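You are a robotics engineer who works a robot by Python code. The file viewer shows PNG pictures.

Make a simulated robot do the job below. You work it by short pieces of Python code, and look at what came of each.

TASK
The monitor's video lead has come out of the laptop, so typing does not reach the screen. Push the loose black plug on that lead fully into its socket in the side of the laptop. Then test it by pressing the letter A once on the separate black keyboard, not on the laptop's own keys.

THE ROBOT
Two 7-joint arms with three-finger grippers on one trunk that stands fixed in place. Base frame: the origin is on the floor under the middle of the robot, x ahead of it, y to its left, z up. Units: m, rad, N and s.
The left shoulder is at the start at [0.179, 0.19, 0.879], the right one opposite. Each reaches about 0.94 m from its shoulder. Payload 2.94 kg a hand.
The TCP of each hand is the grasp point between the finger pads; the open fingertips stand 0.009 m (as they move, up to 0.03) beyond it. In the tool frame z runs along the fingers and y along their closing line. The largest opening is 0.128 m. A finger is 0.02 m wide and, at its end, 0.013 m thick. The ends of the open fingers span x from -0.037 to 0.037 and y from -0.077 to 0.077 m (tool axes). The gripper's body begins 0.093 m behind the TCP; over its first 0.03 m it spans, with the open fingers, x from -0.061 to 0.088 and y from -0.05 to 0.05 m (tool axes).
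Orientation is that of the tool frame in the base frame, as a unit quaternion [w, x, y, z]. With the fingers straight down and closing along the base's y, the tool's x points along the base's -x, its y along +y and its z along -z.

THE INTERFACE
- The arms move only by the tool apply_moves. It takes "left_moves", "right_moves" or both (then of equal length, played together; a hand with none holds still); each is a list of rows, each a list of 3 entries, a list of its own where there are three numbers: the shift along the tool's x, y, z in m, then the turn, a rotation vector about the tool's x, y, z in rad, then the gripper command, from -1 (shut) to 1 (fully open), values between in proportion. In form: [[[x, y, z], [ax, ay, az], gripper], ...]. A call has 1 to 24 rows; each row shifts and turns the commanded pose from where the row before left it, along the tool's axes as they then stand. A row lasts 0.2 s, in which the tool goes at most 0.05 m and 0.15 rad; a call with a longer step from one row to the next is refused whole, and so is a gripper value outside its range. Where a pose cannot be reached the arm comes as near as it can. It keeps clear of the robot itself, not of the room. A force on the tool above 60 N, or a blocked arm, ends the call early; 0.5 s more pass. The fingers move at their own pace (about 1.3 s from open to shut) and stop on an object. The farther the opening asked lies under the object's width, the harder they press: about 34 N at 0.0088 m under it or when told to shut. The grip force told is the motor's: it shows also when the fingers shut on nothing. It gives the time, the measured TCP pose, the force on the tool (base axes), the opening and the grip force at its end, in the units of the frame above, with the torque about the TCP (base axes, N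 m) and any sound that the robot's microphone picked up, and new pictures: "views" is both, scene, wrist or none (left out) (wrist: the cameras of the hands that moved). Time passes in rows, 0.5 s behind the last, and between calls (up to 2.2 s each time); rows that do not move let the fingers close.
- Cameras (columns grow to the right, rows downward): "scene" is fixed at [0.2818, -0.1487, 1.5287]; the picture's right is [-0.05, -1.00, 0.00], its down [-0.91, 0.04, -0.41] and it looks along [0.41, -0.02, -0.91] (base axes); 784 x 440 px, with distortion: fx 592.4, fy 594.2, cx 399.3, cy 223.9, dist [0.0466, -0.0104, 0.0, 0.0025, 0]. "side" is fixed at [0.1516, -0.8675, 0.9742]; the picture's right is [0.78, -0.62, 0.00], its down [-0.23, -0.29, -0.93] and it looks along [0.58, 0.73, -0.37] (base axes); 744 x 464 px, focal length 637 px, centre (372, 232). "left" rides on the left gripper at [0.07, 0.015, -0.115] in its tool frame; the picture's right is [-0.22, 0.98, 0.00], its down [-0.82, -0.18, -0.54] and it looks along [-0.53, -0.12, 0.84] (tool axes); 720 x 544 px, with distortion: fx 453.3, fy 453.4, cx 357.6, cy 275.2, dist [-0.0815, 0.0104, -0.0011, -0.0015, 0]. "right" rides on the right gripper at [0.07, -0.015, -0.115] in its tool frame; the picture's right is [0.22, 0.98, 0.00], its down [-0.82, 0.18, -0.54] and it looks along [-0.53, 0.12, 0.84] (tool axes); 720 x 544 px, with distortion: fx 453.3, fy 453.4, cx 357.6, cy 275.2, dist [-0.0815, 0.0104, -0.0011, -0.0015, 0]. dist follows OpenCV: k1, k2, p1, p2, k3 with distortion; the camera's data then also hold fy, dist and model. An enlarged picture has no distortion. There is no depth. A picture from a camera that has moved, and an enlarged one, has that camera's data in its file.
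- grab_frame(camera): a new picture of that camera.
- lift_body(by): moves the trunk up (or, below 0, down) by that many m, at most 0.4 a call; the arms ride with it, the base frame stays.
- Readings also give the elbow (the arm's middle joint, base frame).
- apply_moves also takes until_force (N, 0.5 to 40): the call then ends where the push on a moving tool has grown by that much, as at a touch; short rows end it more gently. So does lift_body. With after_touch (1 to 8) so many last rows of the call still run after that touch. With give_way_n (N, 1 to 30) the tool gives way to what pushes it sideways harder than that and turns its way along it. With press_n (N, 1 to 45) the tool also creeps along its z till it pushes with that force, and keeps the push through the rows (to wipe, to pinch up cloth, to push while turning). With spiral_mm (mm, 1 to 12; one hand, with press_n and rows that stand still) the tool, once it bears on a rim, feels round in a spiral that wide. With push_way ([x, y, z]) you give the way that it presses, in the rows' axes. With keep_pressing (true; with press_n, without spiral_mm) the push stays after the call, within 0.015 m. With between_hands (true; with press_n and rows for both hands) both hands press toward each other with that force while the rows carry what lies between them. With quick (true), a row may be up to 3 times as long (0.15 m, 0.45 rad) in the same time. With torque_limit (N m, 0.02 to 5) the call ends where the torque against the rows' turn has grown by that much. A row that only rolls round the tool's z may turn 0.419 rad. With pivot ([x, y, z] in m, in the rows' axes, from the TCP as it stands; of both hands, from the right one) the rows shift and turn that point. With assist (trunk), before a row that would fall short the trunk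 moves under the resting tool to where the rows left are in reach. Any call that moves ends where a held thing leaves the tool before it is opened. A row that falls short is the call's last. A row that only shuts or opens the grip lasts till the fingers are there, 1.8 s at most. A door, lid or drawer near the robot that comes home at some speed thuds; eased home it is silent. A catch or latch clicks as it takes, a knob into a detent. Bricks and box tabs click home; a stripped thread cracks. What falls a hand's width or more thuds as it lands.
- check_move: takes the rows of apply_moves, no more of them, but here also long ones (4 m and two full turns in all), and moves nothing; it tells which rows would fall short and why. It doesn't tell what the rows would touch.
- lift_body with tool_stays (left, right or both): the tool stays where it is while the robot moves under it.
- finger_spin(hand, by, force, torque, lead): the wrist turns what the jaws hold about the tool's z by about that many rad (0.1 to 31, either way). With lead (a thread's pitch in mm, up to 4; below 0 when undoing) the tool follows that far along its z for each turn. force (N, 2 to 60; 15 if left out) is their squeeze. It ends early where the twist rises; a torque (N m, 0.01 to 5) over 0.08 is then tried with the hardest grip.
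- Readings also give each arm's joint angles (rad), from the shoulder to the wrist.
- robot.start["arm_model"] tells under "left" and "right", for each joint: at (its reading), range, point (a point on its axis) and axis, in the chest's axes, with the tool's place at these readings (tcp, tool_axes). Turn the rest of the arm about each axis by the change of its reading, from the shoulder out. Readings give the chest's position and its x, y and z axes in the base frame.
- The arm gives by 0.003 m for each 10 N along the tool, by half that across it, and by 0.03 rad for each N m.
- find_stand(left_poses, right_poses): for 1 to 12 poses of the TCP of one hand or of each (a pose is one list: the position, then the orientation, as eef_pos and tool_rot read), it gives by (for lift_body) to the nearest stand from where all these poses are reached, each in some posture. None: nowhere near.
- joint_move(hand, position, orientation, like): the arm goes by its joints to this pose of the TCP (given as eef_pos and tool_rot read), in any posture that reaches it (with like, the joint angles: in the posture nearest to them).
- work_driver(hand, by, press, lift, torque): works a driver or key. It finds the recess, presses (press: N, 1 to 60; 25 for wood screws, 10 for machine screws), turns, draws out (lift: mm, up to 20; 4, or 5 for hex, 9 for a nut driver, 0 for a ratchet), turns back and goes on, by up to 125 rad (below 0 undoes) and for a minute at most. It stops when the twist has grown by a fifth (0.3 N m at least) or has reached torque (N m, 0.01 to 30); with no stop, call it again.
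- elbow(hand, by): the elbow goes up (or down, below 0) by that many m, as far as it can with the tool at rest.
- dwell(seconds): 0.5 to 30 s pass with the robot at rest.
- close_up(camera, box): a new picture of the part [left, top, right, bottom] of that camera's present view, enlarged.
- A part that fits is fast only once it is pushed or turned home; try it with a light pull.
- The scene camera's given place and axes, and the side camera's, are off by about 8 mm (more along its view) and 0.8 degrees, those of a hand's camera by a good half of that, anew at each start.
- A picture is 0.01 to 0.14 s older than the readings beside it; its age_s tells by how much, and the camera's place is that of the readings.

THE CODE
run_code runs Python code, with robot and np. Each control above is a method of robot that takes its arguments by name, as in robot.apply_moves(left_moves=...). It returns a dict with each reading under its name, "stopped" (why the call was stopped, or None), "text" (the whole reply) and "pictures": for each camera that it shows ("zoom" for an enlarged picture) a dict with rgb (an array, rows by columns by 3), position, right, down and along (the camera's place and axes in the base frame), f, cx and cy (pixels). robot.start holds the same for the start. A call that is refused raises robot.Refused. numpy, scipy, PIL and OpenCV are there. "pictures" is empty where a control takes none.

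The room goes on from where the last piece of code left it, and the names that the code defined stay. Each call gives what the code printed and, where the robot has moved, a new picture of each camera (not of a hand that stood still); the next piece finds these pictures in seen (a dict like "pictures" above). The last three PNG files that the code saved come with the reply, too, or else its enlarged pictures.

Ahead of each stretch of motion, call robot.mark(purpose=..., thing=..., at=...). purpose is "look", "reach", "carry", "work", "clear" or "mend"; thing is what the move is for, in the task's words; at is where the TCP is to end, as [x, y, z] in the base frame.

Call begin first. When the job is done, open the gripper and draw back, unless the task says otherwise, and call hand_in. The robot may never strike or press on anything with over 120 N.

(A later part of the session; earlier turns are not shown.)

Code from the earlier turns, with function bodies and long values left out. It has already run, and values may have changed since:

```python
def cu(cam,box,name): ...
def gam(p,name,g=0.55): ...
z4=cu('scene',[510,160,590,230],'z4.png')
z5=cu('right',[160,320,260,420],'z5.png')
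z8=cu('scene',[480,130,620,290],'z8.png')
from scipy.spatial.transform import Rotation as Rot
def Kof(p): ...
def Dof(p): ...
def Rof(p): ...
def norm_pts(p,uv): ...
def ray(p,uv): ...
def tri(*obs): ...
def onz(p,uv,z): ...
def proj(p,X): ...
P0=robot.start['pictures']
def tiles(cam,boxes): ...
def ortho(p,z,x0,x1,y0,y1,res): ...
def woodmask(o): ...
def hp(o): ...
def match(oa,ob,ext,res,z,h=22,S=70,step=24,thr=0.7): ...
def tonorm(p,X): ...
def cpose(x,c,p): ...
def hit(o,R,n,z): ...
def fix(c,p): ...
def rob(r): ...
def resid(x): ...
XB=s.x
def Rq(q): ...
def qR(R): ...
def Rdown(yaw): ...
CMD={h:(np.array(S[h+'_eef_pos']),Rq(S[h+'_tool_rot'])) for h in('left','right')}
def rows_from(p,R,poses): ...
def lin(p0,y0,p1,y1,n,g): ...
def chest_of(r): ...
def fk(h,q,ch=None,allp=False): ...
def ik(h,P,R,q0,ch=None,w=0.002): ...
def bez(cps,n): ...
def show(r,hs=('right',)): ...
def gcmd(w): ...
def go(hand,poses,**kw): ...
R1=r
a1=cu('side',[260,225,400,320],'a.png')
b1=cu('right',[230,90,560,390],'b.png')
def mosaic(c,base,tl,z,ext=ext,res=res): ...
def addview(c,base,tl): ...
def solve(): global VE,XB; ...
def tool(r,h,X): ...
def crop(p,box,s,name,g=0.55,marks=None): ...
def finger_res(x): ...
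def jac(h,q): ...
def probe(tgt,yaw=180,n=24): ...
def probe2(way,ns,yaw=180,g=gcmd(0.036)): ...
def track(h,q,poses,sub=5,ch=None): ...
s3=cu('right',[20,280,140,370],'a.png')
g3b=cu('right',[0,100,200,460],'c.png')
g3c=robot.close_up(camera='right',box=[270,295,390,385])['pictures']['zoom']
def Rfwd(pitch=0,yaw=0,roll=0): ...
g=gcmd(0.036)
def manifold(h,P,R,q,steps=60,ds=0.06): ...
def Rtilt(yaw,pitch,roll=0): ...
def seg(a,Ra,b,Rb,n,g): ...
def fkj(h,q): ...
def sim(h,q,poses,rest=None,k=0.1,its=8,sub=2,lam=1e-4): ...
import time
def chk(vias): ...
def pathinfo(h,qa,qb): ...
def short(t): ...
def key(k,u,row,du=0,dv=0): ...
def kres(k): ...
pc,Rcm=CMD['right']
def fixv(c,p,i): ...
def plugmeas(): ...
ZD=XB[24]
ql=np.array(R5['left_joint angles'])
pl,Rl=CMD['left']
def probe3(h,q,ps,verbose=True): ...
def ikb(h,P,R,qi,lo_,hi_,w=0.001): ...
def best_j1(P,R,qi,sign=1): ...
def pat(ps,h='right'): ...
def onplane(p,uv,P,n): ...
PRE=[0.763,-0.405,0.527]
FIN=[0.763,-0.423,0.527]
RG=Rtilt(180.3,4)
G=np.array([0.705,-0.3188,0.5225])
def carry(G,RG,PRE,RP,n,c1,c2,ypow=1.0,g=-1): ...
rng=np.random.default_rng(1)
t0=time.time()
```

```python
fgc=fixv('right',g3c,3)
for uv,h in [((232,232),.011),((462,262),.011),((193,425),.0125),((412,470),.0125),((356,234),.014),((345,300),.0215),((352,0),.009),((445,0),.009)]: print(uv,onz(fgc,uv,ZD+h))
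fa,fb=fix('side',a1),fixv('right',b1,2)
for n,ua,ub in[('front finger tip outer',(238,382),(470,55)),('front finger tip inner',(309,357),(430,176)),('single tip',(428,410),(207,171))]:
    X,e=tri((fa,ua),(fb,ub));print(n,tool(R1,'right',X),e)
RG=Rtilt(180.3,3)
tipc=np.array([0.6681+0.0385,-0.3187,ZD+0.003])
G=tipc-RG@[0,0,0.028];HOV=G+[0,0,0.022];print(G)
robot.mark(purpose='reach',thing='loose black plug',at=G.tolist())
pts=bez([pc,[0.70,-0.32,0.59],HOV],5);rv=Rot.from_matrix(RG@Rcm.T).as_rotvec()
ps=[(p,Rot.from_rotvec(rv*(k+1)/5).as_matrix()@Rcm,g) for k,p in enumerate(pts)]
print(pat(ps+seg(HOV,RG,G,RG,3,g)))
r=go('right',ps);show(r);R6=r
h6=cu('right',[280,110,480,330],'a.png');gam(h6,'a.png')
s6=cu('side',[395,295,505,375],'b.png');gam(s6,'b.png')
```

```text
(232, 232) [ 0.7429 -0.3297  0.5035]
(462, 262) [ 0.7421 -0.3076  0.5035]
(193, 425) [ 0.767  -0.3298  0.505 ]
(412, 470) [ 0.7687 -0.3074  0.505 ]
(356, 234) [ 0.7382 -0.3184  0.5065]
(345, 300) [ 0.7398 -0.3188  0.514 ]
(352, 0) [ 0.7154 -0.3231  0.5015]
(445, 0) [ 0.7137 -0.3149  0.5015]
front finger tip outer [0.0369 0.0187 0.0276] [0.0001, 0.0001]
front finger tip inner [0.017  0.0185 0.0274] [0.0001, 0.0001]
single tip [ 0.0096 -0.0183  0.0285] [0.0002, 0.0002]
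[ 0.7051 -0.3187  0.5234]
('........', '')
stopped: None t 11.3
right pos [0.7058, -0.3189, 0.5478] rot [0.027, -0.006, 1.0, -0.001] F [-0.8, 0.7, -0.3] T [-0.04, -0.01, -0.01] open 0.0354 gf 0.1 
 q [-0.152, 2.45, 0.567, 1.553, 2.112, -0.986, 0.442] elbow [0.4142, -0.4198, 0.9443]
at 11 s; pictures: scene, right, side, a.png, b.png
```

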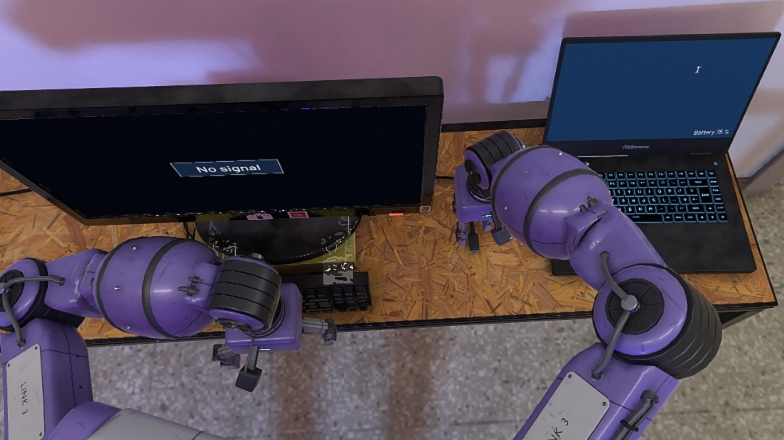

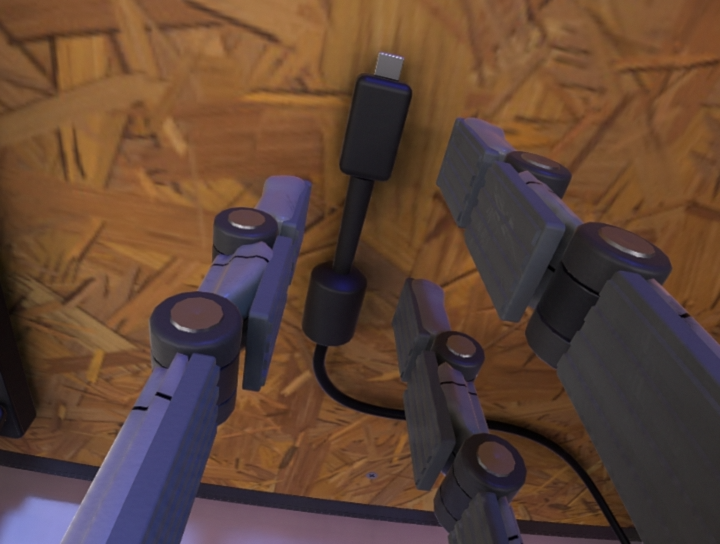

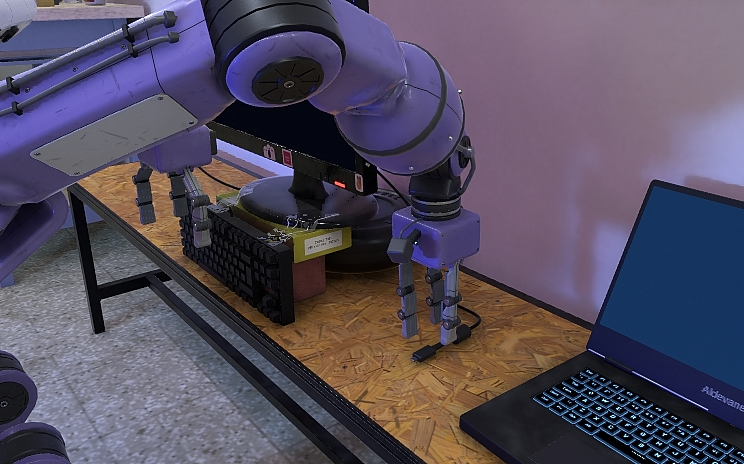

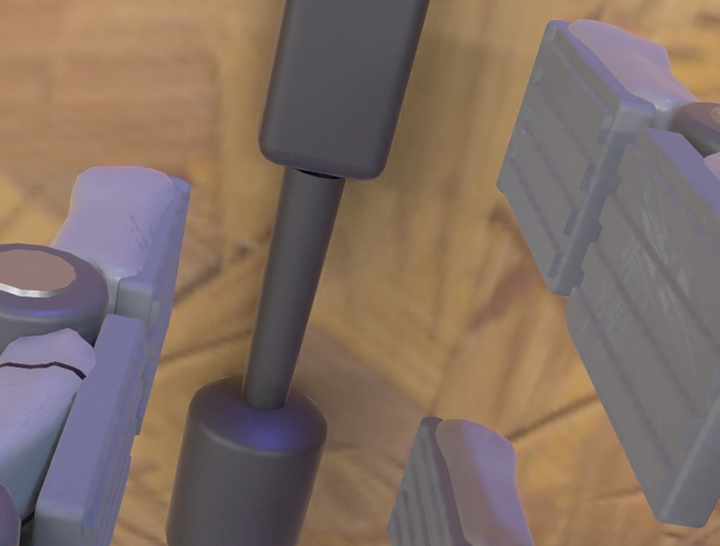

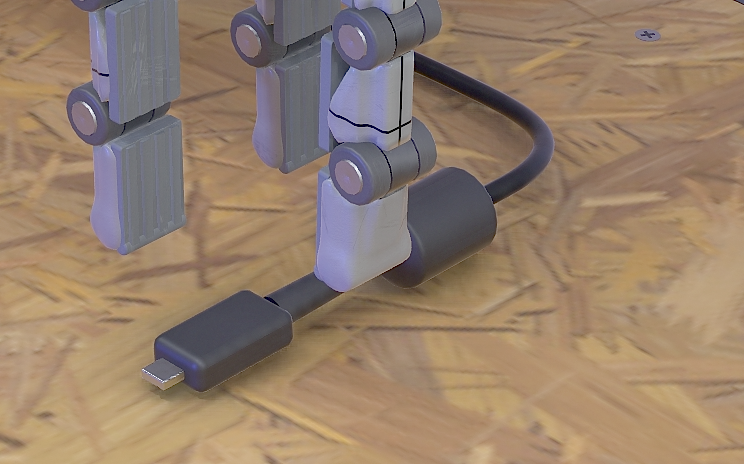

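```python
P6=dict(seen)
T6=tiles('right',[[0,0,340,255],[380,0,720,255],[200,300,520,540]])
g6=robot.close_up(camera='right',box=[300,45,460,190])['pictures']['zoom'];gam(g6,'a.png')
addview('right',P6['right'],T6);solve()
PM,fg=plugmeas();ZD=XB[24]
fh,fs=fixv('right',h6,4),fix('side',s6)
for n,ua,ub in[('front finger tip outer',(124,254),(551,21)),('front finger tip inner',(186,226),(497,186)),('rear finger tip',(285,173),(425,417)),('body rear top',(270,300),(320,173))]:
    X,e=tri((fs,ua),(fh,ub));print(n,X,tool(R6,'right',X),e)
```

```text
scene 62 [-0.0044  0.0042  0.0079]
side 57 [-0.0046  0.0041  0.0079]
right 66 [-0.0045  0.0041  0.0079]
left 23 [-0.0048  0.0046  0.0079]
right 22 [-0.0032  0.0044  0.0079]
right 27 [-0.0004 -0.0001  0.0007]
[[ 0.0106  0.0039 -0.0005 -0.0052  0.0026  0.0123]
 [ 0.0008 -0.0034 -0.0007  0.0068  0.0052  0.0003]
 [-0.0018 -0.0003  0.0165 -0.0017 -0.0032  0.0105]
 [ 0.0036 -0.0007  0.007   0.0073 -0.0033  0.0063]] 0.4919144146173691 0.47848047717469827
[[-0.0002  0.0005  0.0002  0.0003 -0.0014 -0.0001]
 [-0.0003  0.     -0.0003 -0.0001  0.0011 -0.0002]
 [ 0.0008 -0.0007 -0.0004 -0.0007  0.0004  0.0005]
 [-0.0003  0.0001  0.0001  0.0002  0.0001  0.0007]
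 [ 0.0001  0.0001  0.0004  0.0004  0.0001 -0.0015]]
sd [0.0003 0.0011 0.0018 0.0006 0.0008 0.0009 0.0003 0.0011 0.0018 0.001  0.0011 0.0011 0.0021]
tip+y [ 0.662  -0.3154  0.4971] [0.0001, 0.0002, 0.0006, 0.0003]
tip-y [ 0.662  -0.3229  0.4976] [0.0001, 0.0004, 0.0004, 0.0001]
root+y [ 0.6682 -0.3153  0.498 ] [0.0002, 0.0004, 0.0005, 0.0002]
root-y [ 0.668  -0.3229  0.4985] [0.0003, 0.0005, 0.0005, 0.0001]
front finger tip outer [ 0.6701 -0.2992  0.5179] [0.0371 0.0202 0.0279] [0.0001, 0.0001]
front finger tip inner [ 0.6902 -0.2989  0.5181] [0.017  0.0202 0.0288] [0.0, 0.0]
rear finger tip [ 0.7236 -0.2986  0.5208] [-0.0165  0.0202  0.0279] [0.0001, 0.0001]
body rear top [ 0.6996 -0.3189  0.5034] [0.0086 0.0002 0.044 ] [0.0001, 0.0001]
at 11 s; pictures: a.png
```

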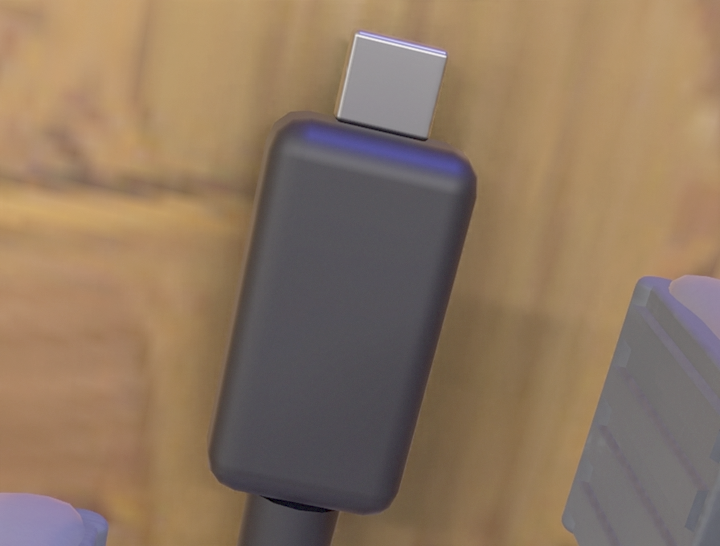

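```python
pc,Rcm=CMD['right'];G=pc+[-0.0007,-0.0004,-0.0238]
robot.mark(purpose='reach',thing='loose black plug',at=G.tolist())
ps=seg(pc,Rcm,G,Rcm,4,gcmd(0.03));print(pat(ps))
r=go('right',ps,until_force=6);show(r);R7=r
h7=cu('right',[280,60,480,330],'a.png');gam(h7,'a.png')
s7=cu('side',[395,295,505,375],'b.png');gam(s7,'b.png')
```

```text
('....', '')
stopped: None t 12.7
right pos [0.7049, -0.3173, 0.523] rot [0.026, -0.002, 1.0, -0.001] F [-0.2, -0.5, 1.2] T [-0.02, -0.04, 0.0] open 0.0295 gf 0.1 
 q [-0.157, 2.51, 0.471, 1.552, 2.185, -0.887, 0.414] elbow [0.4217, -0.4078, 0.9453]
at 13 s; pictures: scene, right, side, a.png, b.png
```

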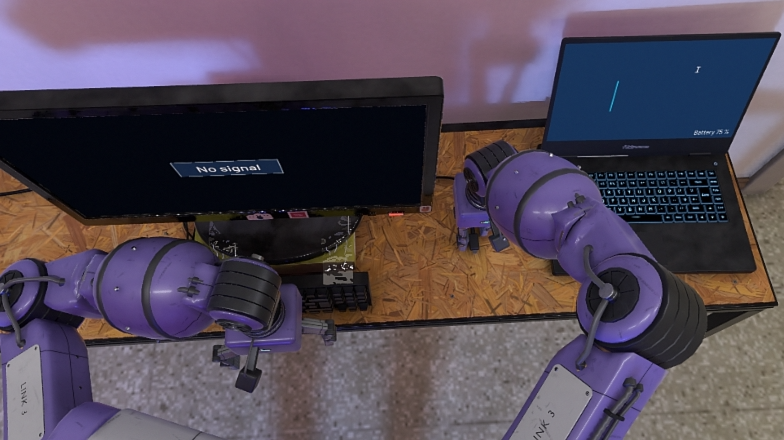

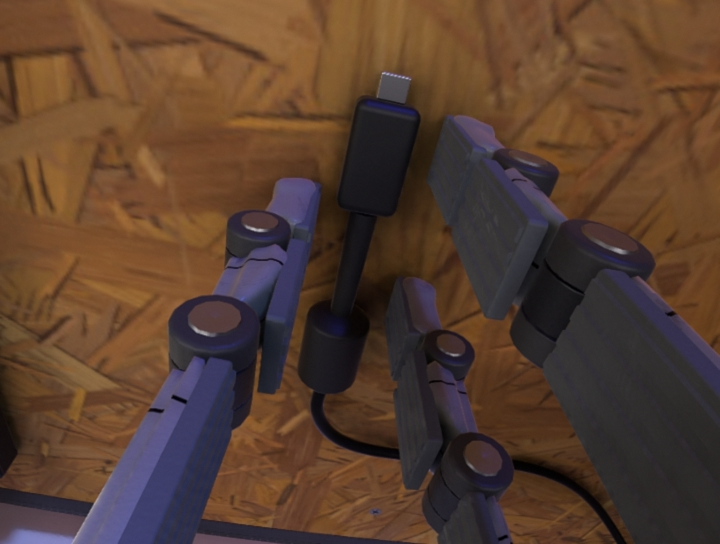

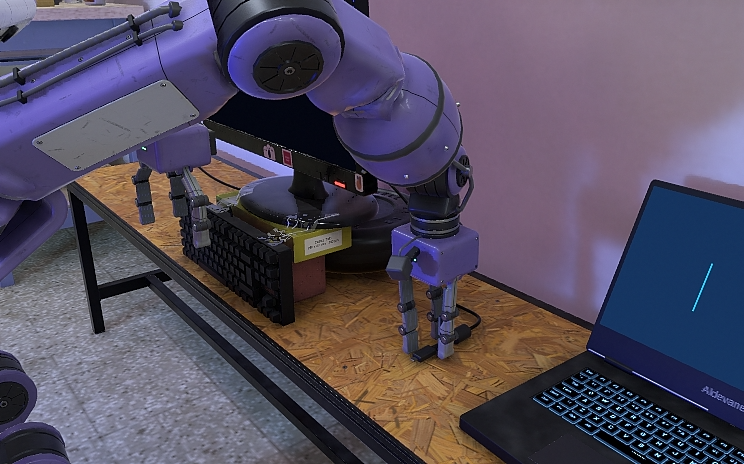

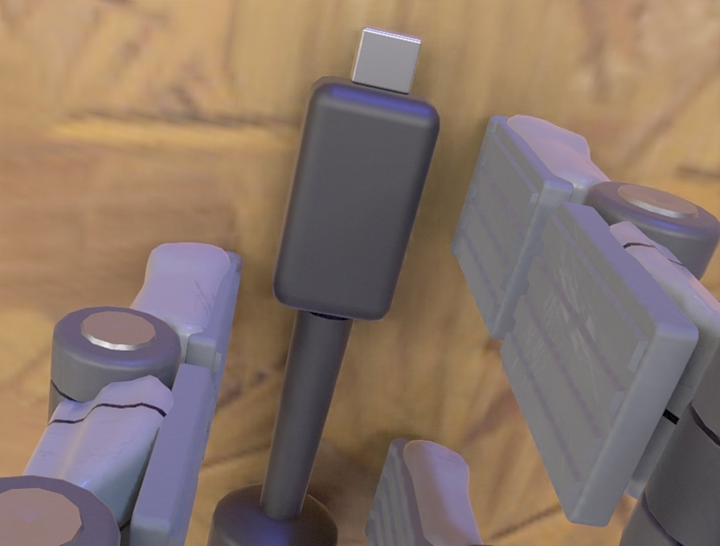

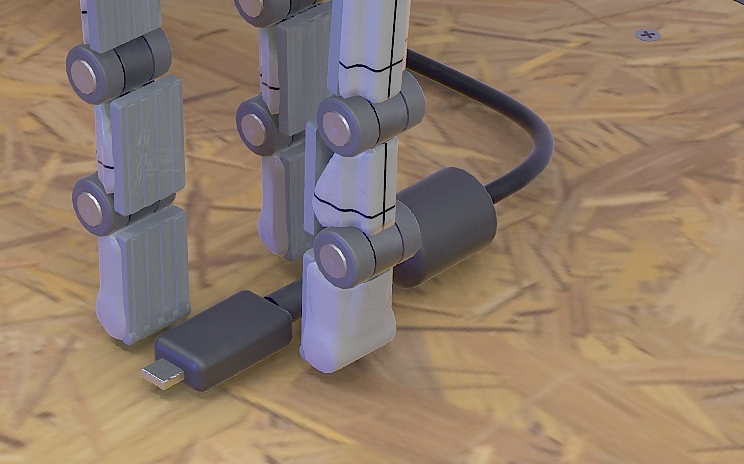

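```python
pc,Rcm=CMD['right']
robot.mark(purpose='reach',thing='loose black plug',at=pc.tolist())
r=go('right',[(pc,Rcm,gcmd(0.0135))]*3);show(r);R8=r
h8=cu('right',[280,60,480,330],'a.png');gam(h8,'a.png')
s8=cu('side',[395,295,505,375],'b.png');gam(s8,'b.png')
```

```text
stopped: None t 13.8
right pos [0.7049, -0.3173, 0.5229] rot [0.026, -0.002, 1.0, -0.001] F [0.3, 0.5, -0.5] T [0.0, 0.02, 0.0] open 0.019 gf 17.4 
 q [-0.157, 2.508, 0.471, 1.553, 2.183, -0.887, 0.415] elbow [0.4226, -0.4055, 0.945]
at 14 s; pictures: scene, right, side, a.png, b.png
```

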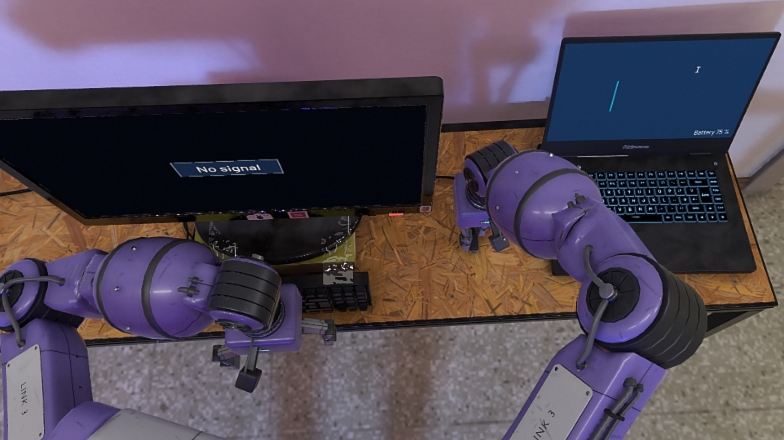

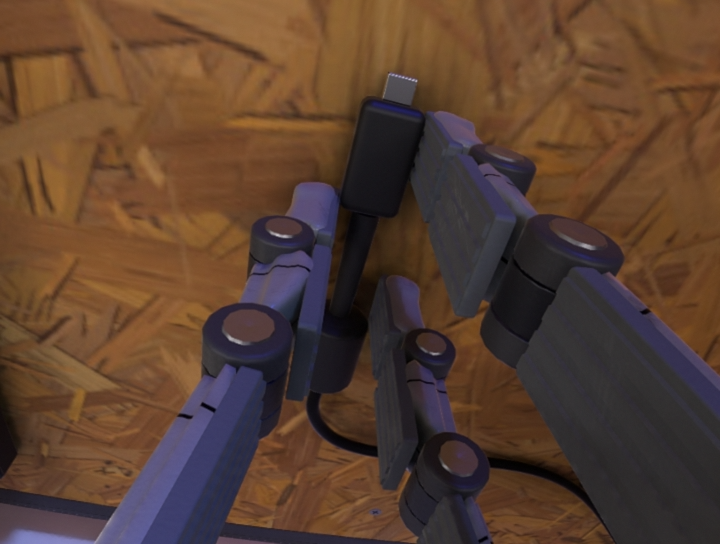

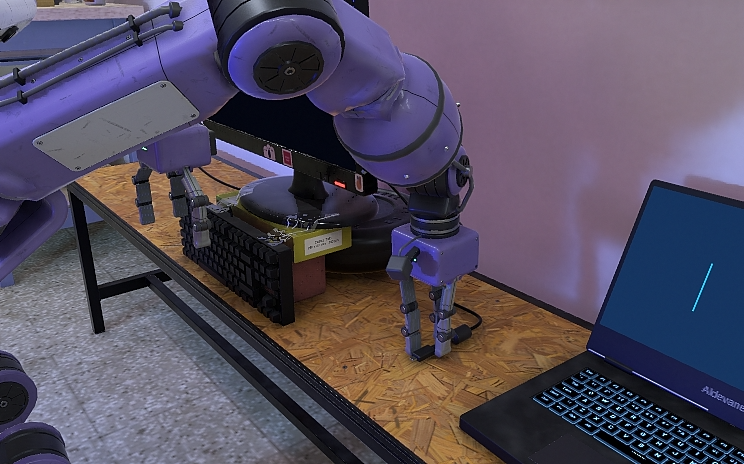

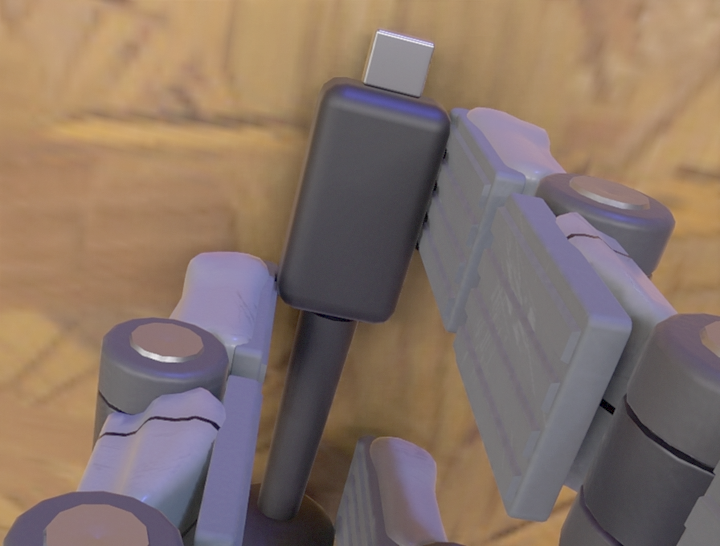

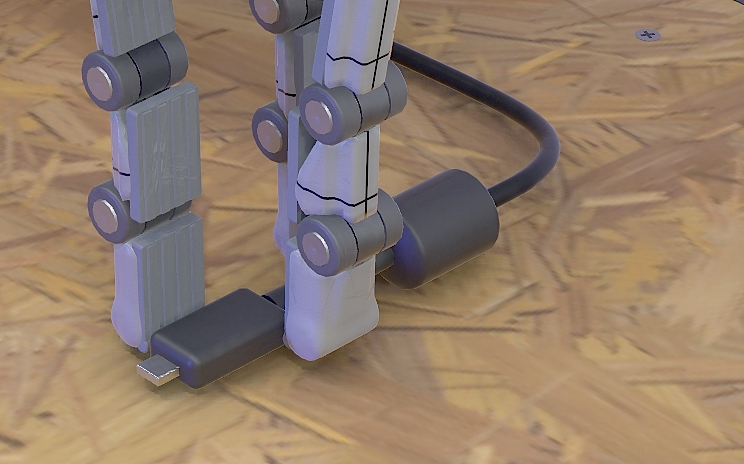

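```python
fh,fs=fix('right',h8),fix('side',s8)
pts={}
for n,ua,ub in[('tip+y',(137,365),(434,44)),('tip-y',(159,378),(378,32)),('root+y',(159,354),(421,97)),('root-y',(180,366),(363,84)),('rear top',(270,297),(328,316))]:
    X,e=tri((fs,ua),(fh,ub));pts[n]=tool(R8,'right',X);print(n,X,pts[n],e)
fs0=fix('scene',P0['scene']);f8=fix('scene',z8);f4_=fix('scene',z4)
def ang(a,b): return np.degrees(np.arctan2(b[1]-a[1],b[0]-a[0]))
zt=ZD+0.019
print('side edge',ang(onz(f4_,(383,440),zt),onz(f4_,(327,0),zt)),ang(onz(fixv('right',z5,0),(333,0),zt),onz(fixv('right',z5,0),(289,545),zt)),ang(onz(fixv('right',g3b,3),(136,0),ZD+.004),onz(fixv('right',g3b,3),(186,500),ZD+.004)))
print('front edge',ang(onz(fs0,(556,274),zt),onz(fs0,(753,270),zt)),ang(onz(f8,(427,261),zt),onz(f8,(784,253),zt)))
SOCK,e=tri((f4_,(350,248)),(fixv('right',z5,0),(314,332)),(fixv('right',s3,3),(366,249)));print(SOCK,e)
pc,Rcm=CMD['right'];RP=Rdown(269.7)
for n in (12,14,18,24):
  for c1,c2 in (([0,0,0.03],[0,0.03,0.01]),([0.01,0,0.02],[0,0.05,0.0]),([0,0,0.02],[-0.02,0.03,0.005]),([0.02,0,0.025],[0.005,0.05,0.0])):
    print(n,c1,c2,*pat(carry(pc,Rcm,[0.763,-0.395,0.532],RP,n,c1,c2)))
```

```text
tip+y [ 0.6611 -0.314   0.4981] [0.045  0.0035 0.0225] [0.0002, 0.0002]
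tip-y [ 0.6613 -0.3215  0.4982] [ 0.0449 -0.0039  0.0224] [0.0003, 0.0003]
root+y [ 0.6679 -0.314   0.4984] [0.0382 0.0035 0.0225] [0.0004, 0.0004]
root-y [ 0.6676 -0.3219  0.4992] [ 0.0385 -0.0044  0.0218] [0.0003, 0.0003]
rear top [ 0.6987 -0.3196  0.5049] [ 0.0071 -0.0022  0.0177] [0.0002, 0.0002]
side edge -2.3671480837501533 -2.1964114790747793 -2.328015059948873
front edge -91.91882802886148 -91.97068796669319
[ 0.7619 -0.4599  0.5032] [0.0002, 0.0001, 0.0002]
12 [0, 0, 0.03] [0, 0.03, 0.01] ....xxxxx... (row 5: the arm would meet the robot's body; short by 0.009 m and 0.122 rad; another posture of the arm reaches the last pose)
12 [0.01, 0, 0.02] [0, 0.05, 0.0] ..xxxx...... (row 3: the arm would meet the robot's body; short by 0.009 m and 0.122 rad; another posture of the arm reaches the last pose)
12 [0, 0, 0.02] [-0.02, 0.03, 0.005] ....xxxxx.xx (row 5: the arm would meet the robot's body; short by 0.004 m and 0.07 rad; another posture of the arm reaches the last pose)
12 [0.02, 0, 0.025] [0.005, 0.05, 0.0] ..xxxx...... (row 3: the arm would meet the robot's body; short by 0.009 m and 0.122 rad; another posture of the arm reaches the last pose)
14 [0, 0, 0.03] [0, 0.03, 0.01] .....xxxxxx... (row 6: the arm would meet the robot's body; short by 0.007 m and 0.105 rad; another posture of the arm reaches the last pose)
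14 [0.01, 0, 0.02] [0, 0.05, 0.0] ...xxxxx...... (row 4: the arm would meet the robot's body; short by 0.006 m and 0.105 rad; another posture of the arm reaches the last pose)
14 [0, 0, 0.02] [-0.02, 0.03, 0.005] .....xxxxxxx.. (row 6: the arm would meet the robot's body; short by 0.004 m and 0.052 rad; another posture of the arm reaches the last pose)
14 [0.02, 0, 0.025] [0.005, 0.05, 0.0] ...xxxx....... (row 4: the arm would meet the robot's body; short by 0.008 m and 0.105 rad; another posture of the arm reaches the last pose)
18 [0, 0, 0.03] [0, 0.03, 0.01] ......xxxxxxxxx... (row 7: the arm would meet the robot's body; short by 0.003 m and 0.035 rad; another posture of the arm reaches the last pose)
18 [0.01, 0, 0.02] [0, 0.05, 0.0] ....xxxxxx........ (row 5: the arm would meet the robot's body; short by 0.005 m and 0.087 rad; another posture of the arm reaches the last pose)
18 [0, 0, 0.02] [-0.02, 0.03, 0.005] .......xxxxxxxx... (row 8: the arm would meet the robot's body; short by 0.005 m and 0.087 rad; another posture of the arm reaches the last pose)
18 [0.02, 0, 0.025] [0.005, 0.05, 0.0] ....xxxxxx........ (row 5: the arm would meet the robot's body; short by 0.006 m and 0.087 rad; another posture of the arm reaches the last pose)
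24 [0, 0, 0.03] [0, 0.03, 0.01] ........xxxxxxx.x....... (row 9: the arm would meet the robot's body; short by 0.005 m and 0.07 rad; another posture of the arm reaches the last pose)
24 [0.01, 0, 0.02] [0, 0.05, 0.0] ....xxxxxxx............. (row 5: the arm would meet the robot's body; short by 0.004 m and 0.07 rad; another posture of the arm reaches the last pose)
24 [0, 0, 0.02] [-0.02, 0.03, 0.005] .........xxxxxxxx..xxx.. (row 10: the arm would meet the robot's body; short by 0.004 m and 0.07 rad; another posture of the arm reaches the last pose)
24 [0.02, 0, 0.025] [0.005, 0.05, 0.0] ....xxxxxxx............. (row 5: the arm would meet the robot's body; short by 0.004 m and 0.07 rad; another posture of the arm reaches the last pose)
at 14 s; pictures: scene, side
```

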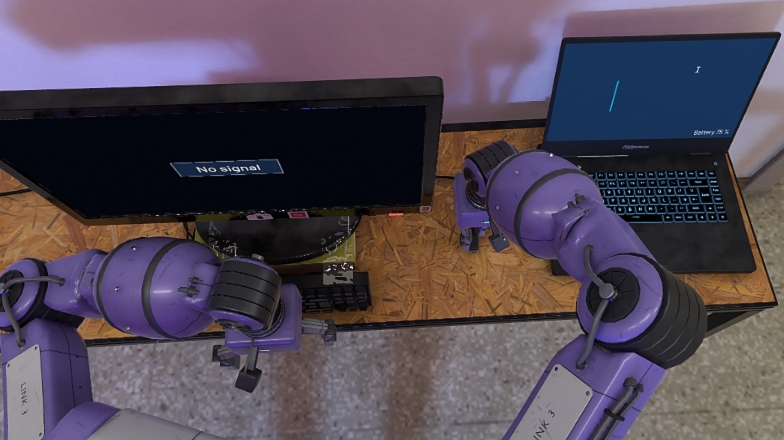

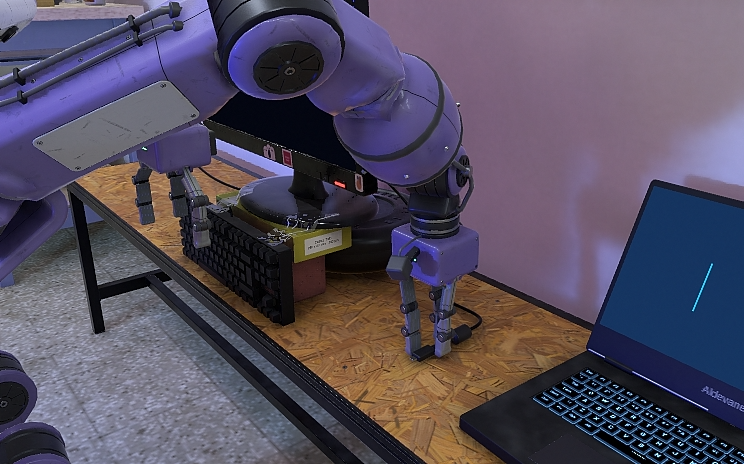

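```python
def carry2(G,RG,PRE,RP,n,c1,c2,ease,g=-1):
    fine=np.array([G]+bez([G,np.array(G)+c1,np.array(PRE)+c2,PRE],200));rv=Rot.from_matrix(RP@RG.T).as_rotvec();out=[]
    for k in range(1,n+1):
        t=k/n;s_=(1-ease)*t+ease*(3*t*t-2*t**3);out.append((fine[int(round(s_*200))],Rot.from_rotvec(rv*max(0,(k-1))/(n-1)).as_matrix()@RG,g))
    return out
for n in (12,13,15):
  for ease in (0,0.6):
    for c1,c2 in (([0.005,0,0.05],[0.005,0.04,0.03]),([0.02,0,0.05],[0.01,0.05,0.02]),([0.01,0,0.04],[0.02,0.05,0.02]),([0.0,0,0.04],[0.015,0.02,0.04])):
        print(n,ease,c1,c2,pat(carry2(pc,Rcm,[0.764,-0.395,0.534],RP,n,c1,c2,ease))[0])
```

```text
12 0 [0.005, 0, 0.05] [0.005, 0.04, 0.03] .....xxxxx..
12 0 [0.02, 0, 0.05] [0.01, 0.05, 0.02] ....xxxxx...
12 0 [0.01, 0, 0.04] [0.02, 0.05, 0.02] ....xxxx....
12 0 [0.0, 0, 0.04] [0.015, 0.02, 0.04] ......xxxxxx
12 0.6 [0.005, 0, 0.05] [0.005, 0.04, 0.03] .....xxxxx..
12 0.6 [0.02, 0, 0.05] [0.01, 0.05, 0.02] ....xxxx....
12 0.6 [0.01, 0, 0.04] [0.02, 0.05, 0.02] ....xxxx....
12 0.6 [0.0, 0, 0.04] [0.015, 0.02, 0.04] .....xxxxxxx
13 0 [0.005, 0, 0.05] [0.005, 0.04, 0.03] ......xxxxx..
13 0 [0.02, 0, 0.05] [0.01, 0.05, 0.02] ....xxxx.....
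13 0 [0.01, 0, 0.04] [0.02, 0.05, 0.02] ....xxxx.....
13 0 [0.0, 0, 0.04] [0.015, 0.02, 0.04] .....xxxxx..x
13 0.6 [0.005, 0, 0.05] [0.005, 0.04, 0.03] .....xxxx....
13 0.6 [0.02, 0, 0.05] [0.01, 0.05, 0.02] .....xxxx....
13 0.6 [0.01, 0, 0.04] [0.02, 0.05, 0.02] ....xxxx.....
13 0.6 [0.0, 0, 0.04] [0.015, 0.02, 0.04] ......xxxx.xx
15 0 [0.005, 0, 0.05] [0.005, 0.04, 0.03] ......xxxxxxx..
15 0 [0.02, 0, 0.05] [0.01, 0.05, 0.02] .....xxxxx.....
15 0 [0.01, 0, 0.04] [0.02, 0.05, 0.02] ....xxxxxx.....
15 0 [0.0, 0, 0.04] [0.015, 0.02, 0.04] .......xxxxxxxx
15 0.6 [0.005, 0, 0.05] [0.005, 0.04, 0.03] .......xxxxx..x
15 0.6 [0.02, 0, 0.05] [0.01, 0.05, 0.02] ......xxxx.....
15 0.6 [0.01, 0, 0.04] [0.02, 0.05, 0.02] .....xxxx......
15 0.6 [0.0, 0, 0.04] [0.015, 0.02, 0.04] ......xxxxx...x
at 14 s; pictures: scene, side
```

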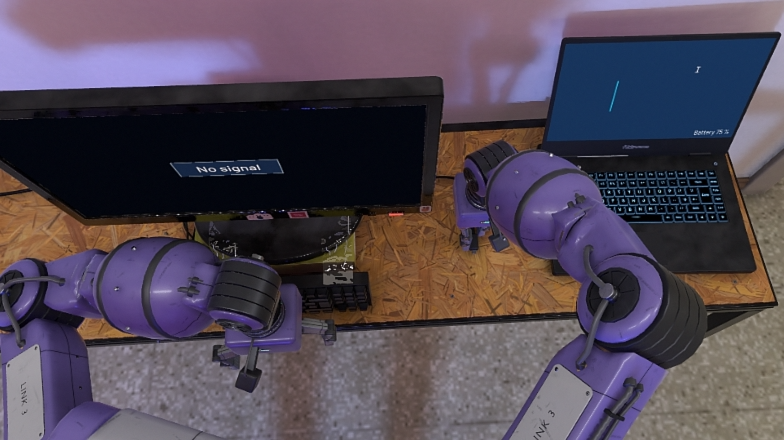

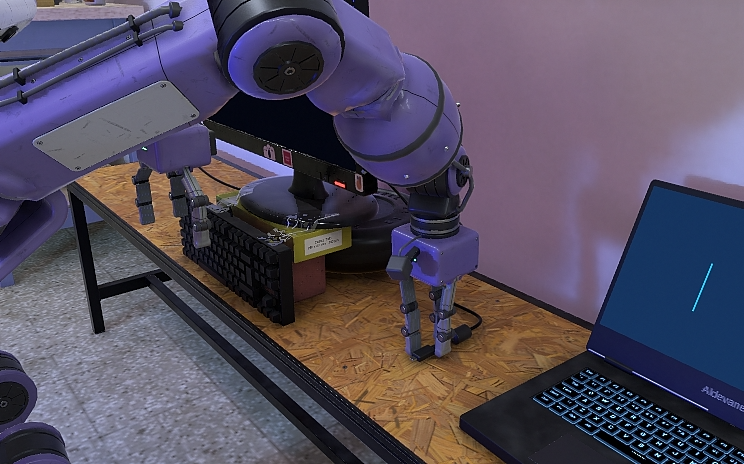

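```python
def Rins(roll,lean=0,yaw=269.7):
    # roll: wrist toward the robot, about tool x; lean>0: plug nose up
    return Rdown(yaw)@Rot.from_euler('YX',[lean,roll],degrees=True).as_matrix()
print(Rins(12,3))
for roll in (10,11,12,13):
    SET=np.array([0.759,-0.393,0.529])
    ps=carry2(pc,Rcm,SET,Rins(roll),13,[-0.005,-0.01,0.04],[-0.02,0.01,0.025],0.3)
    ps2=ps+seg(SET,Rins(roll),SET-[0,0,.006],Rins(roll),1,-1)+seg(SET-[0,0,.006],Rins(roll),[0.759,-0.425,0.525],Rins(roll,2.5),4,-1)+seg([0.759,-0.425,0.525],Rins(roll,2.5),[0.789,-0.425,0.525],Rins(roll,2.5),6,-1)
    print(roll,*pat(ps2))
print(np.array([p-0.238*R[:,2] for p,R,_ in ps]).round(3))
```

```text
[[-0.0052 -0.9782  0.2076]
 [-0.9986 -0.0058 -0.0523]
 [ 0.0523 -0.2076 -0.9768]]
10 ..........x........xxxxx (row 11: the arm would meet the robot's body; short by 0.008 m and 0.122 rad; the last pose is in reach with the trunk moved by 0.
11 ..........x..x.....xxxxx (row 11: the arm would meet the robot's body; short by 0.004 m and 0.052 rad; the last pose is in reach with the trunk moved by 0.
12 ..........x.......xxxxxx (row 11: the arm would meet the robot's body; short by 0.004 m and 0.052 rad; the last pose is in reach with the trunk moved by 0.
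13 ...........x.......xxxxx (row 12: the arm would meet the robot's body; short by 0.003 m and 0.052 rad; the last pose is in reach with the trunk moved by 0.
[[ 0.692 -0.321  0.766]
 [ 0.689 -0.322  0.772]
 [ 0.688 -0.325  0.778]
 [ 0.688 -0.331  0.782]
 [ 0.689 -0.338  0.785]
 [ 0.691 -0.345  0.786]
 [ 0.693 -0.353  0.785]
 [ 0.695 -0.36   0.783]
 [ 0.698 -0.368  0.78 ]
 [ 0.7   -0.375  0.776]
 [ 0.703 -0.382  0.771]
 [ 0.704 -0.388  0.766]
 [ 0.705 -0.393  0.761]]
at 14 s; pictures: scene, side
```

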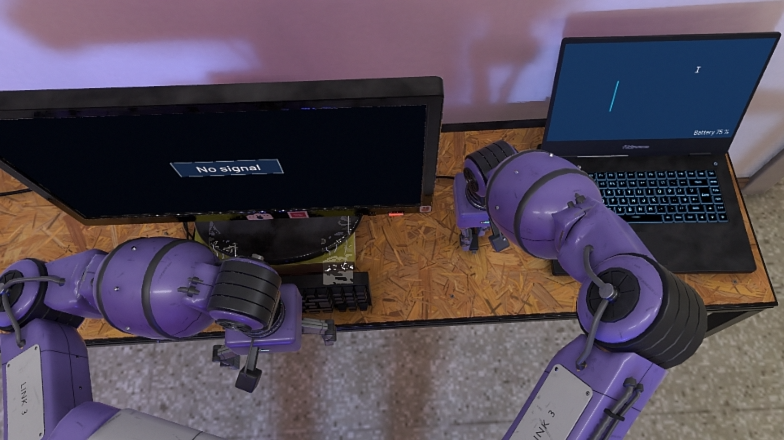

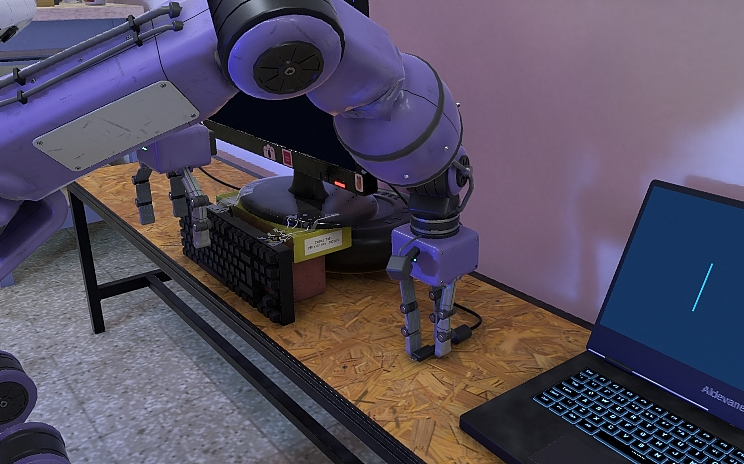

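```python
CH=chest_of(R8);q8=np.array(R8['right_joint angles'])
off=fk('right',q8)[0]-pc;print(off)
for roll in (12,14):
    SET=np.array([0.759,-0.393,0.529])
    ps=carry2(pc,Rcm,SET,Rins(roll),13,[-0.005,-0.01,0.04],[-0.02,0.01,0.025],0.3)+seg(SET,Rins(roll),[0.759,-0.425,0.525],Rins(roll,2.5),3,-1)
    Q=track('right',q8,[(p+off,R,0) for p,R,_ in ps]);print(Q[:,:3].T.round(2))
for roll in (12,13,14,15):
  for n in (12,13,15):
    for c1,c2 in (([-0.005,-0.01,0.04],[-0.02,0.01,0.025]),([0,-0.01,0.03],[-0.005,0.02,0.015])):
        SET=np.array([0.759,-0.393,0.529])
        ps=carry2(pc,Rcm,SET,Rins(roll),n,c1,c2,0.3)
        ps2=ps+seg(SET,Rins(roll),SET-[0,0,.006],Rins(roll),1,-1)+seg(SET-[0,0,.006],Rins(roll),[0.759,-0.425,0.525],Rins(roll,2.5),6,-1)
        print(roll,n,c1,pat(ps2)[0])
```

```text
[-0.0001  0.0004  0.003 ]
[[-0.14 -0.13 -0.12 -0.11 -0.12 -0.14 -0.15 -0.18 -0.21 -0.24 -0.27 -0.3  -0.33 -0.34 -0.34 -0.35]
 [ 2.5   2.48  2.46  2.44  2.43  2.41  2.4   2.39  2.39  2.38  2.38  2.37  2.37  2.36  2.36  2.36]
 [ 0.47  0.48  0.49  0.5   0.52  0.54  0.56  0.58  0.6   0.62  0.65  0.67  0.69  0.69  0.68  0.68]]
[[-0.14 -0.12 -0.11 -0.11 -0.11 -0.12 -0.14 -0.16 -0.19 -0.22 -0.25 -0.28 -0.31 -0.31 -0.32 -0.32]
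 [ 2.5   2.48  2.46  2.44  2.43  2.41  2.4   2.39  2.38  2.37  2.36  2.36  2.35  2.35  2.34  2.34]
 [ 0.47  0.48  0.49  0.5   0.51  0.53  0.54  0.56  0.58  0.6   0.63  0.65  0.67  0.67  0.66  0.66]]
12 12 [-0.005, -0.01, 0.04] ...........x.......
12 12 [0, -0.01, 0.03] ............x......
12 13 [-0.005, -0.01, 0.04] ..........x.........
12 13 [0, -0.01, 0.03] ...........x........
12 15 [-0.005, -0.01, 0.04] .............x........
12 15 [0, -0.01, 0.03] ...............x......
13 12 [-0.005, -0.01, 0.04] ............x......
13 12 [0, -0.01, 0.03] ...................
13 13 [-0.005, -0.01, 0.04] ...........x........
13 13 [0, -0.01, 0.03] .............x......
13 15 [-0.005, -0.01, 0.04] .............x........
13 15 [0, -0.01, 0.03] ...............x......
14 12 [-0.005, -0.01, 0.04] ...................
14 12 [0, -0.01, 0.03] ...................
14 13 [-0.005, -0.01, 0.04] ............x.......
14 13 [0, -0.01, 0.03] .............x......
14 15 [-0.005, -0.01, 0.04] ..............x.......
14 15 [0, -0.01, 0.03] ......................
15 12 [-0.005, -0.01, 0.04] ...................
15 12 [0, -0.01, 0.03] ...................
15 13 [-0.005, -0.01, 0.04] ............x.......
15 13 [0, -0.01, 0.03] ....................
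15 15 [-0.005, -0.01, 0.04] ..............x.......
15 15 [0, -0.01, 0.03] ......................
at 14 s; pictures: scene, side
```

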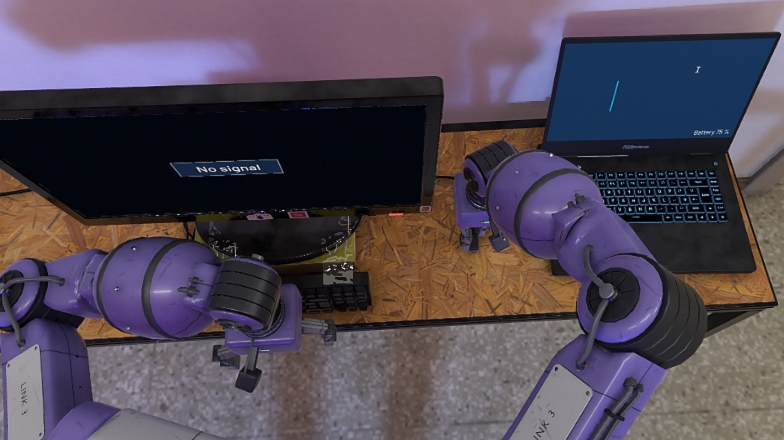

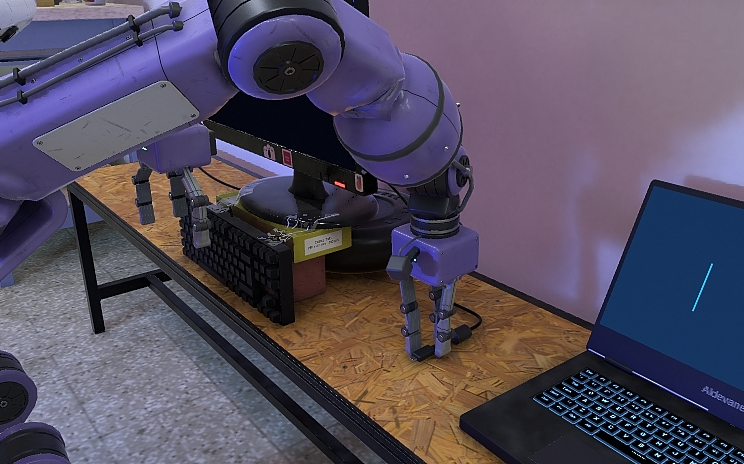

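```python
SET=np.array([0.759,-0.393,0.529]);gm=gcmd(0.0135)
ps=carry2(pc,Rcm,SET,Rins(13),12,[0,-0.01,0.03],[-0.005,0.02,0.015],0.3,gm)
s_=pat(ps);print(s_)
assert 'x' not in s_[0]
robot.mark(purpose='carry',thing='loose black plug',at=SET.tolist())
r=go('right',ps);print(r['text']);R9=r
h9=cu('right',[280,60,480,330],'a.png');gam(h9,'a.png')
u=proj(fix('side',P0['side']),[0.762,-0.40,0.51])[0];print(u)
s9=cu('side',[int(u[0]-62),int(u[1]-40),int(u[0]+62),int(u[1]+38)],'b.png');gam(s9,'b.png')
```

```text
('............', '')
clock: 16.7
left_eef_pos: [0.4882, 0.0081, 0.6326]
left_tool_rot: [0.0, 0.0, 1.0, 0.0]
left_wrist_force: [-0.3, 0.3, 0.2]
left_torque: [0.0, 0.01, 0.02]
left_opening: 0.1279
left_gripper_force: 0.0
left_joint angles: [2.053, 0.888, -0.831, 2.29, 1.667, -1.963, 1.836]
left_elbow: [0.5411, 0.3121, 0.7397]
right_eef_pos: [0.7601, -0.3912, 0.5304]
right_tool_rot: [0.081, -0.699, 0.706, -0.082]
right_wrist_force: [0.6, -0.4, 0.0]
right_torque: [0.01, 0.03, -0.04]
right_opening: 0.019
right_gripper_force: 16.5
right_joint angles: [-0.152, 2.501, 0.335, 1.398, 2.318, -0.712, -1.384]
right_elbow: [0.4231, -0.4122, 0.9436]
right joints allow a turn about the tool's z of: [4.363, 0.0]
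trunk travel left (down, up): [-0.002, 0.545]
chest position: [0.1517, 0.0003, 0.8063]
chest axes: [[0.6745, 0.0, -0.7382], [0.0, 1.0, 0.0001], [0.7382, 0.0, 0.6745]]
[507.3048 352.2517]
at 17 s; pictures: scene, right, side, a.png, b.png
```

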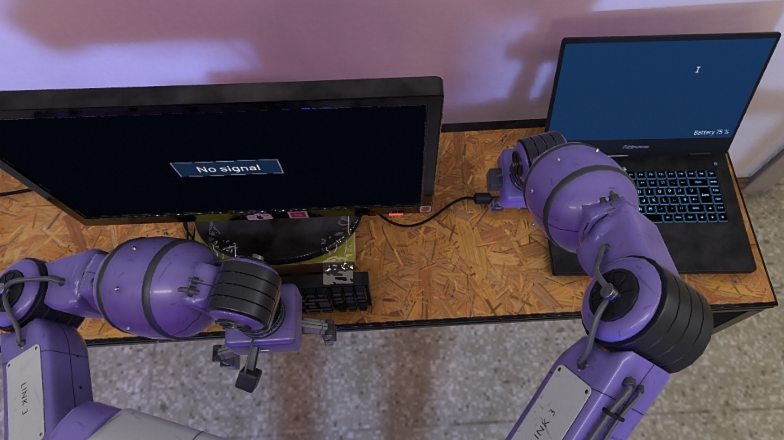

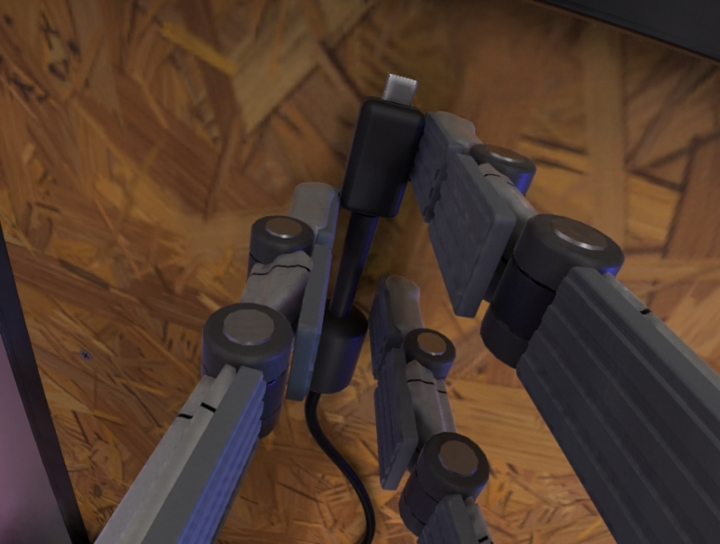

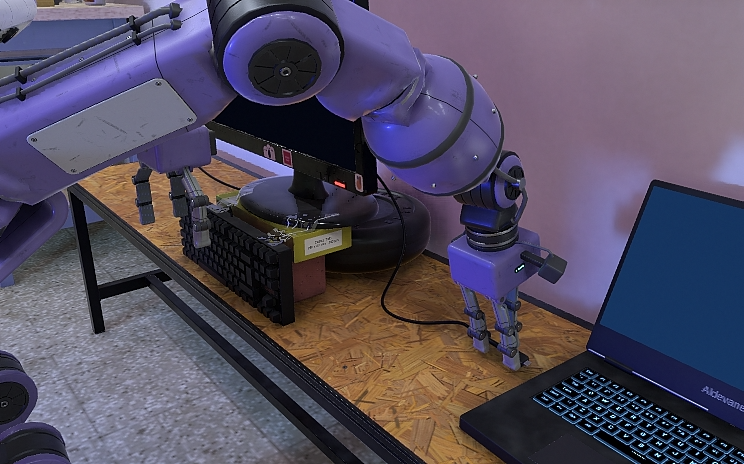

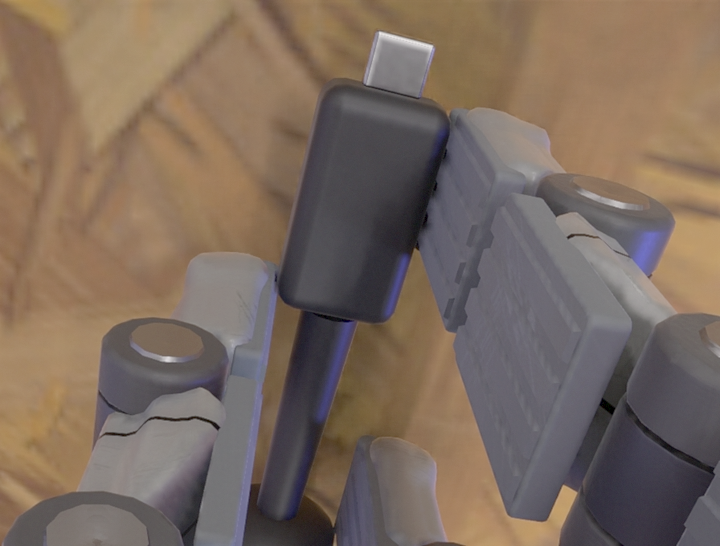

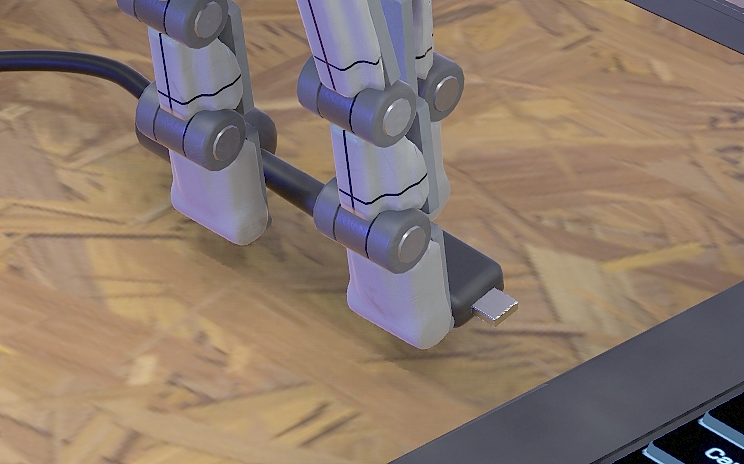

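```python
P9=dict(seen)
T9=tiles('right',[[0,0,340,255],[380,0,720,255],[0,230,320,470],[240,300,560,540]])
addview('right',P9['right'],T9);solve();ZD=XB[24];print(finger_res.z)
def sock():
    return tri((fix('scene',z4),(350,248)),(fixv('right',z5,0),(314,332)),(fixv('right',s3,3),(366,249)))
SOCK,e=sock();print(SOCK,e,SOCK[2]-ZD)
fh,fs=fixv('right',h9,5),fix('side',s9)
for n,ua,ub in[('tip+y',(494,319),(435,46)),('tip-y',(518,302),(378,33)),('root+y',(473,305),(421,98)),('root-y',(495,288),(364,85))]:
    X,e=tri((fs,ua),(fh,ub));print(n,X,X[2]-ZD,tool(R9,'right',X),e)
Rt=Rq(R9['right_tool_rot'])
for loc in ([0.037,0.0225,0.028],[-0.037,0.0225,0.028],[0.037,0.0095,0.028],[0.01,-0.0095,0.028]): print(loc,(R9['right_eef_pos']+Rt@loc)[2]-ZD)
```

```text
scene 57 [-0.0067  0.0052  0.0084]
side 80 [-0.0071  0.0051  0.0084]
right 80 [-0.0071  0.0051  0.0084]
left 58 [-0.0071  0.0052  0.0084]
right 53 [-0.0056  0.005   0.0084]
right 43 [-0.0027  0.0003  0.0012]
right 30 [-0.0024  0.0006  0.0005]
[[ 0.0101  0.0039 -0.0021 -0.0042  0.0029  0.0121]
 [ 0.0009 -0.0054 -0.0015  0.0065  0.0054  0.0001]
 [-0.0017  0.0009  0.0153 -0.0019 -0.0038  0.0104]
 [ 0.0036  0.0003  0.0056  0.007  -0.003   0.006 ]] 0.4936679802472779 0.4670507559917031
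[[-0.0003  0.0005  0.0002  0.0004 -0.0014  0.    ]
 [-0.0003 -0.     -0.0003 -0.0001  0.0011 -0.0002]
 [ 0.0008 -0.0007 -0.0003 -0.0007  0.0004  0.0006]
 [-0.0003  0.0001  0.0003  0.0001  0.0002  0.0007]
 [ 0.0003 -0.      0.0004  0.0005  0.     -0.0014]
 [-0.0001  0.0002 -0.0003  0.0005 -0.0001 -0.0004]]
sd [0.0002 0.0008 0.0015 0.0005 0.0007 0.0008 0.0003 0.0009 0.0014 0.001  0.0011 0.0011 0.0017]
0.004298502598658417
[ 0.7624 -0.4599  0.505 ] [0.0002, 0.0001, 0.0002] 0.011378525143130258
tip+y [ 0.761  -0.4355  0.5094] 0.0157433645167116 [0.0443 0.0035 0.0208] [0.0002, 0.0002]
tip-y [ 0.7685 -0.4357  0.511 ] 0.017290797659893664 [ 0.0445 -0.0041  0.021 ] [0.0004, 0.0004]
root+y [ 0.7612 -0.4293  0.5098] 0.016180625324097087 [0.038  0.0033 0.0204] [0.0004, 0.0004]
root-y [ 0.7687 -0.4293  0.5112] 0.01754073115530269 [ 0.038  -0.0044  0.0208] [0.0003, 0.0003]
[0.037, 0.0225, 0.028] 0.004334168860709309
[-0.037, 0.0225, 0.028] 0.004314639149276378
[0.037, 0.0095, 0.028] 0.007310496483214857
[0.01, -0.0095, 0.028] 0.011653388072123183
at 17 s; pictures: 538_zoom.png, 539_zoom.png, 540_zoom.png
```

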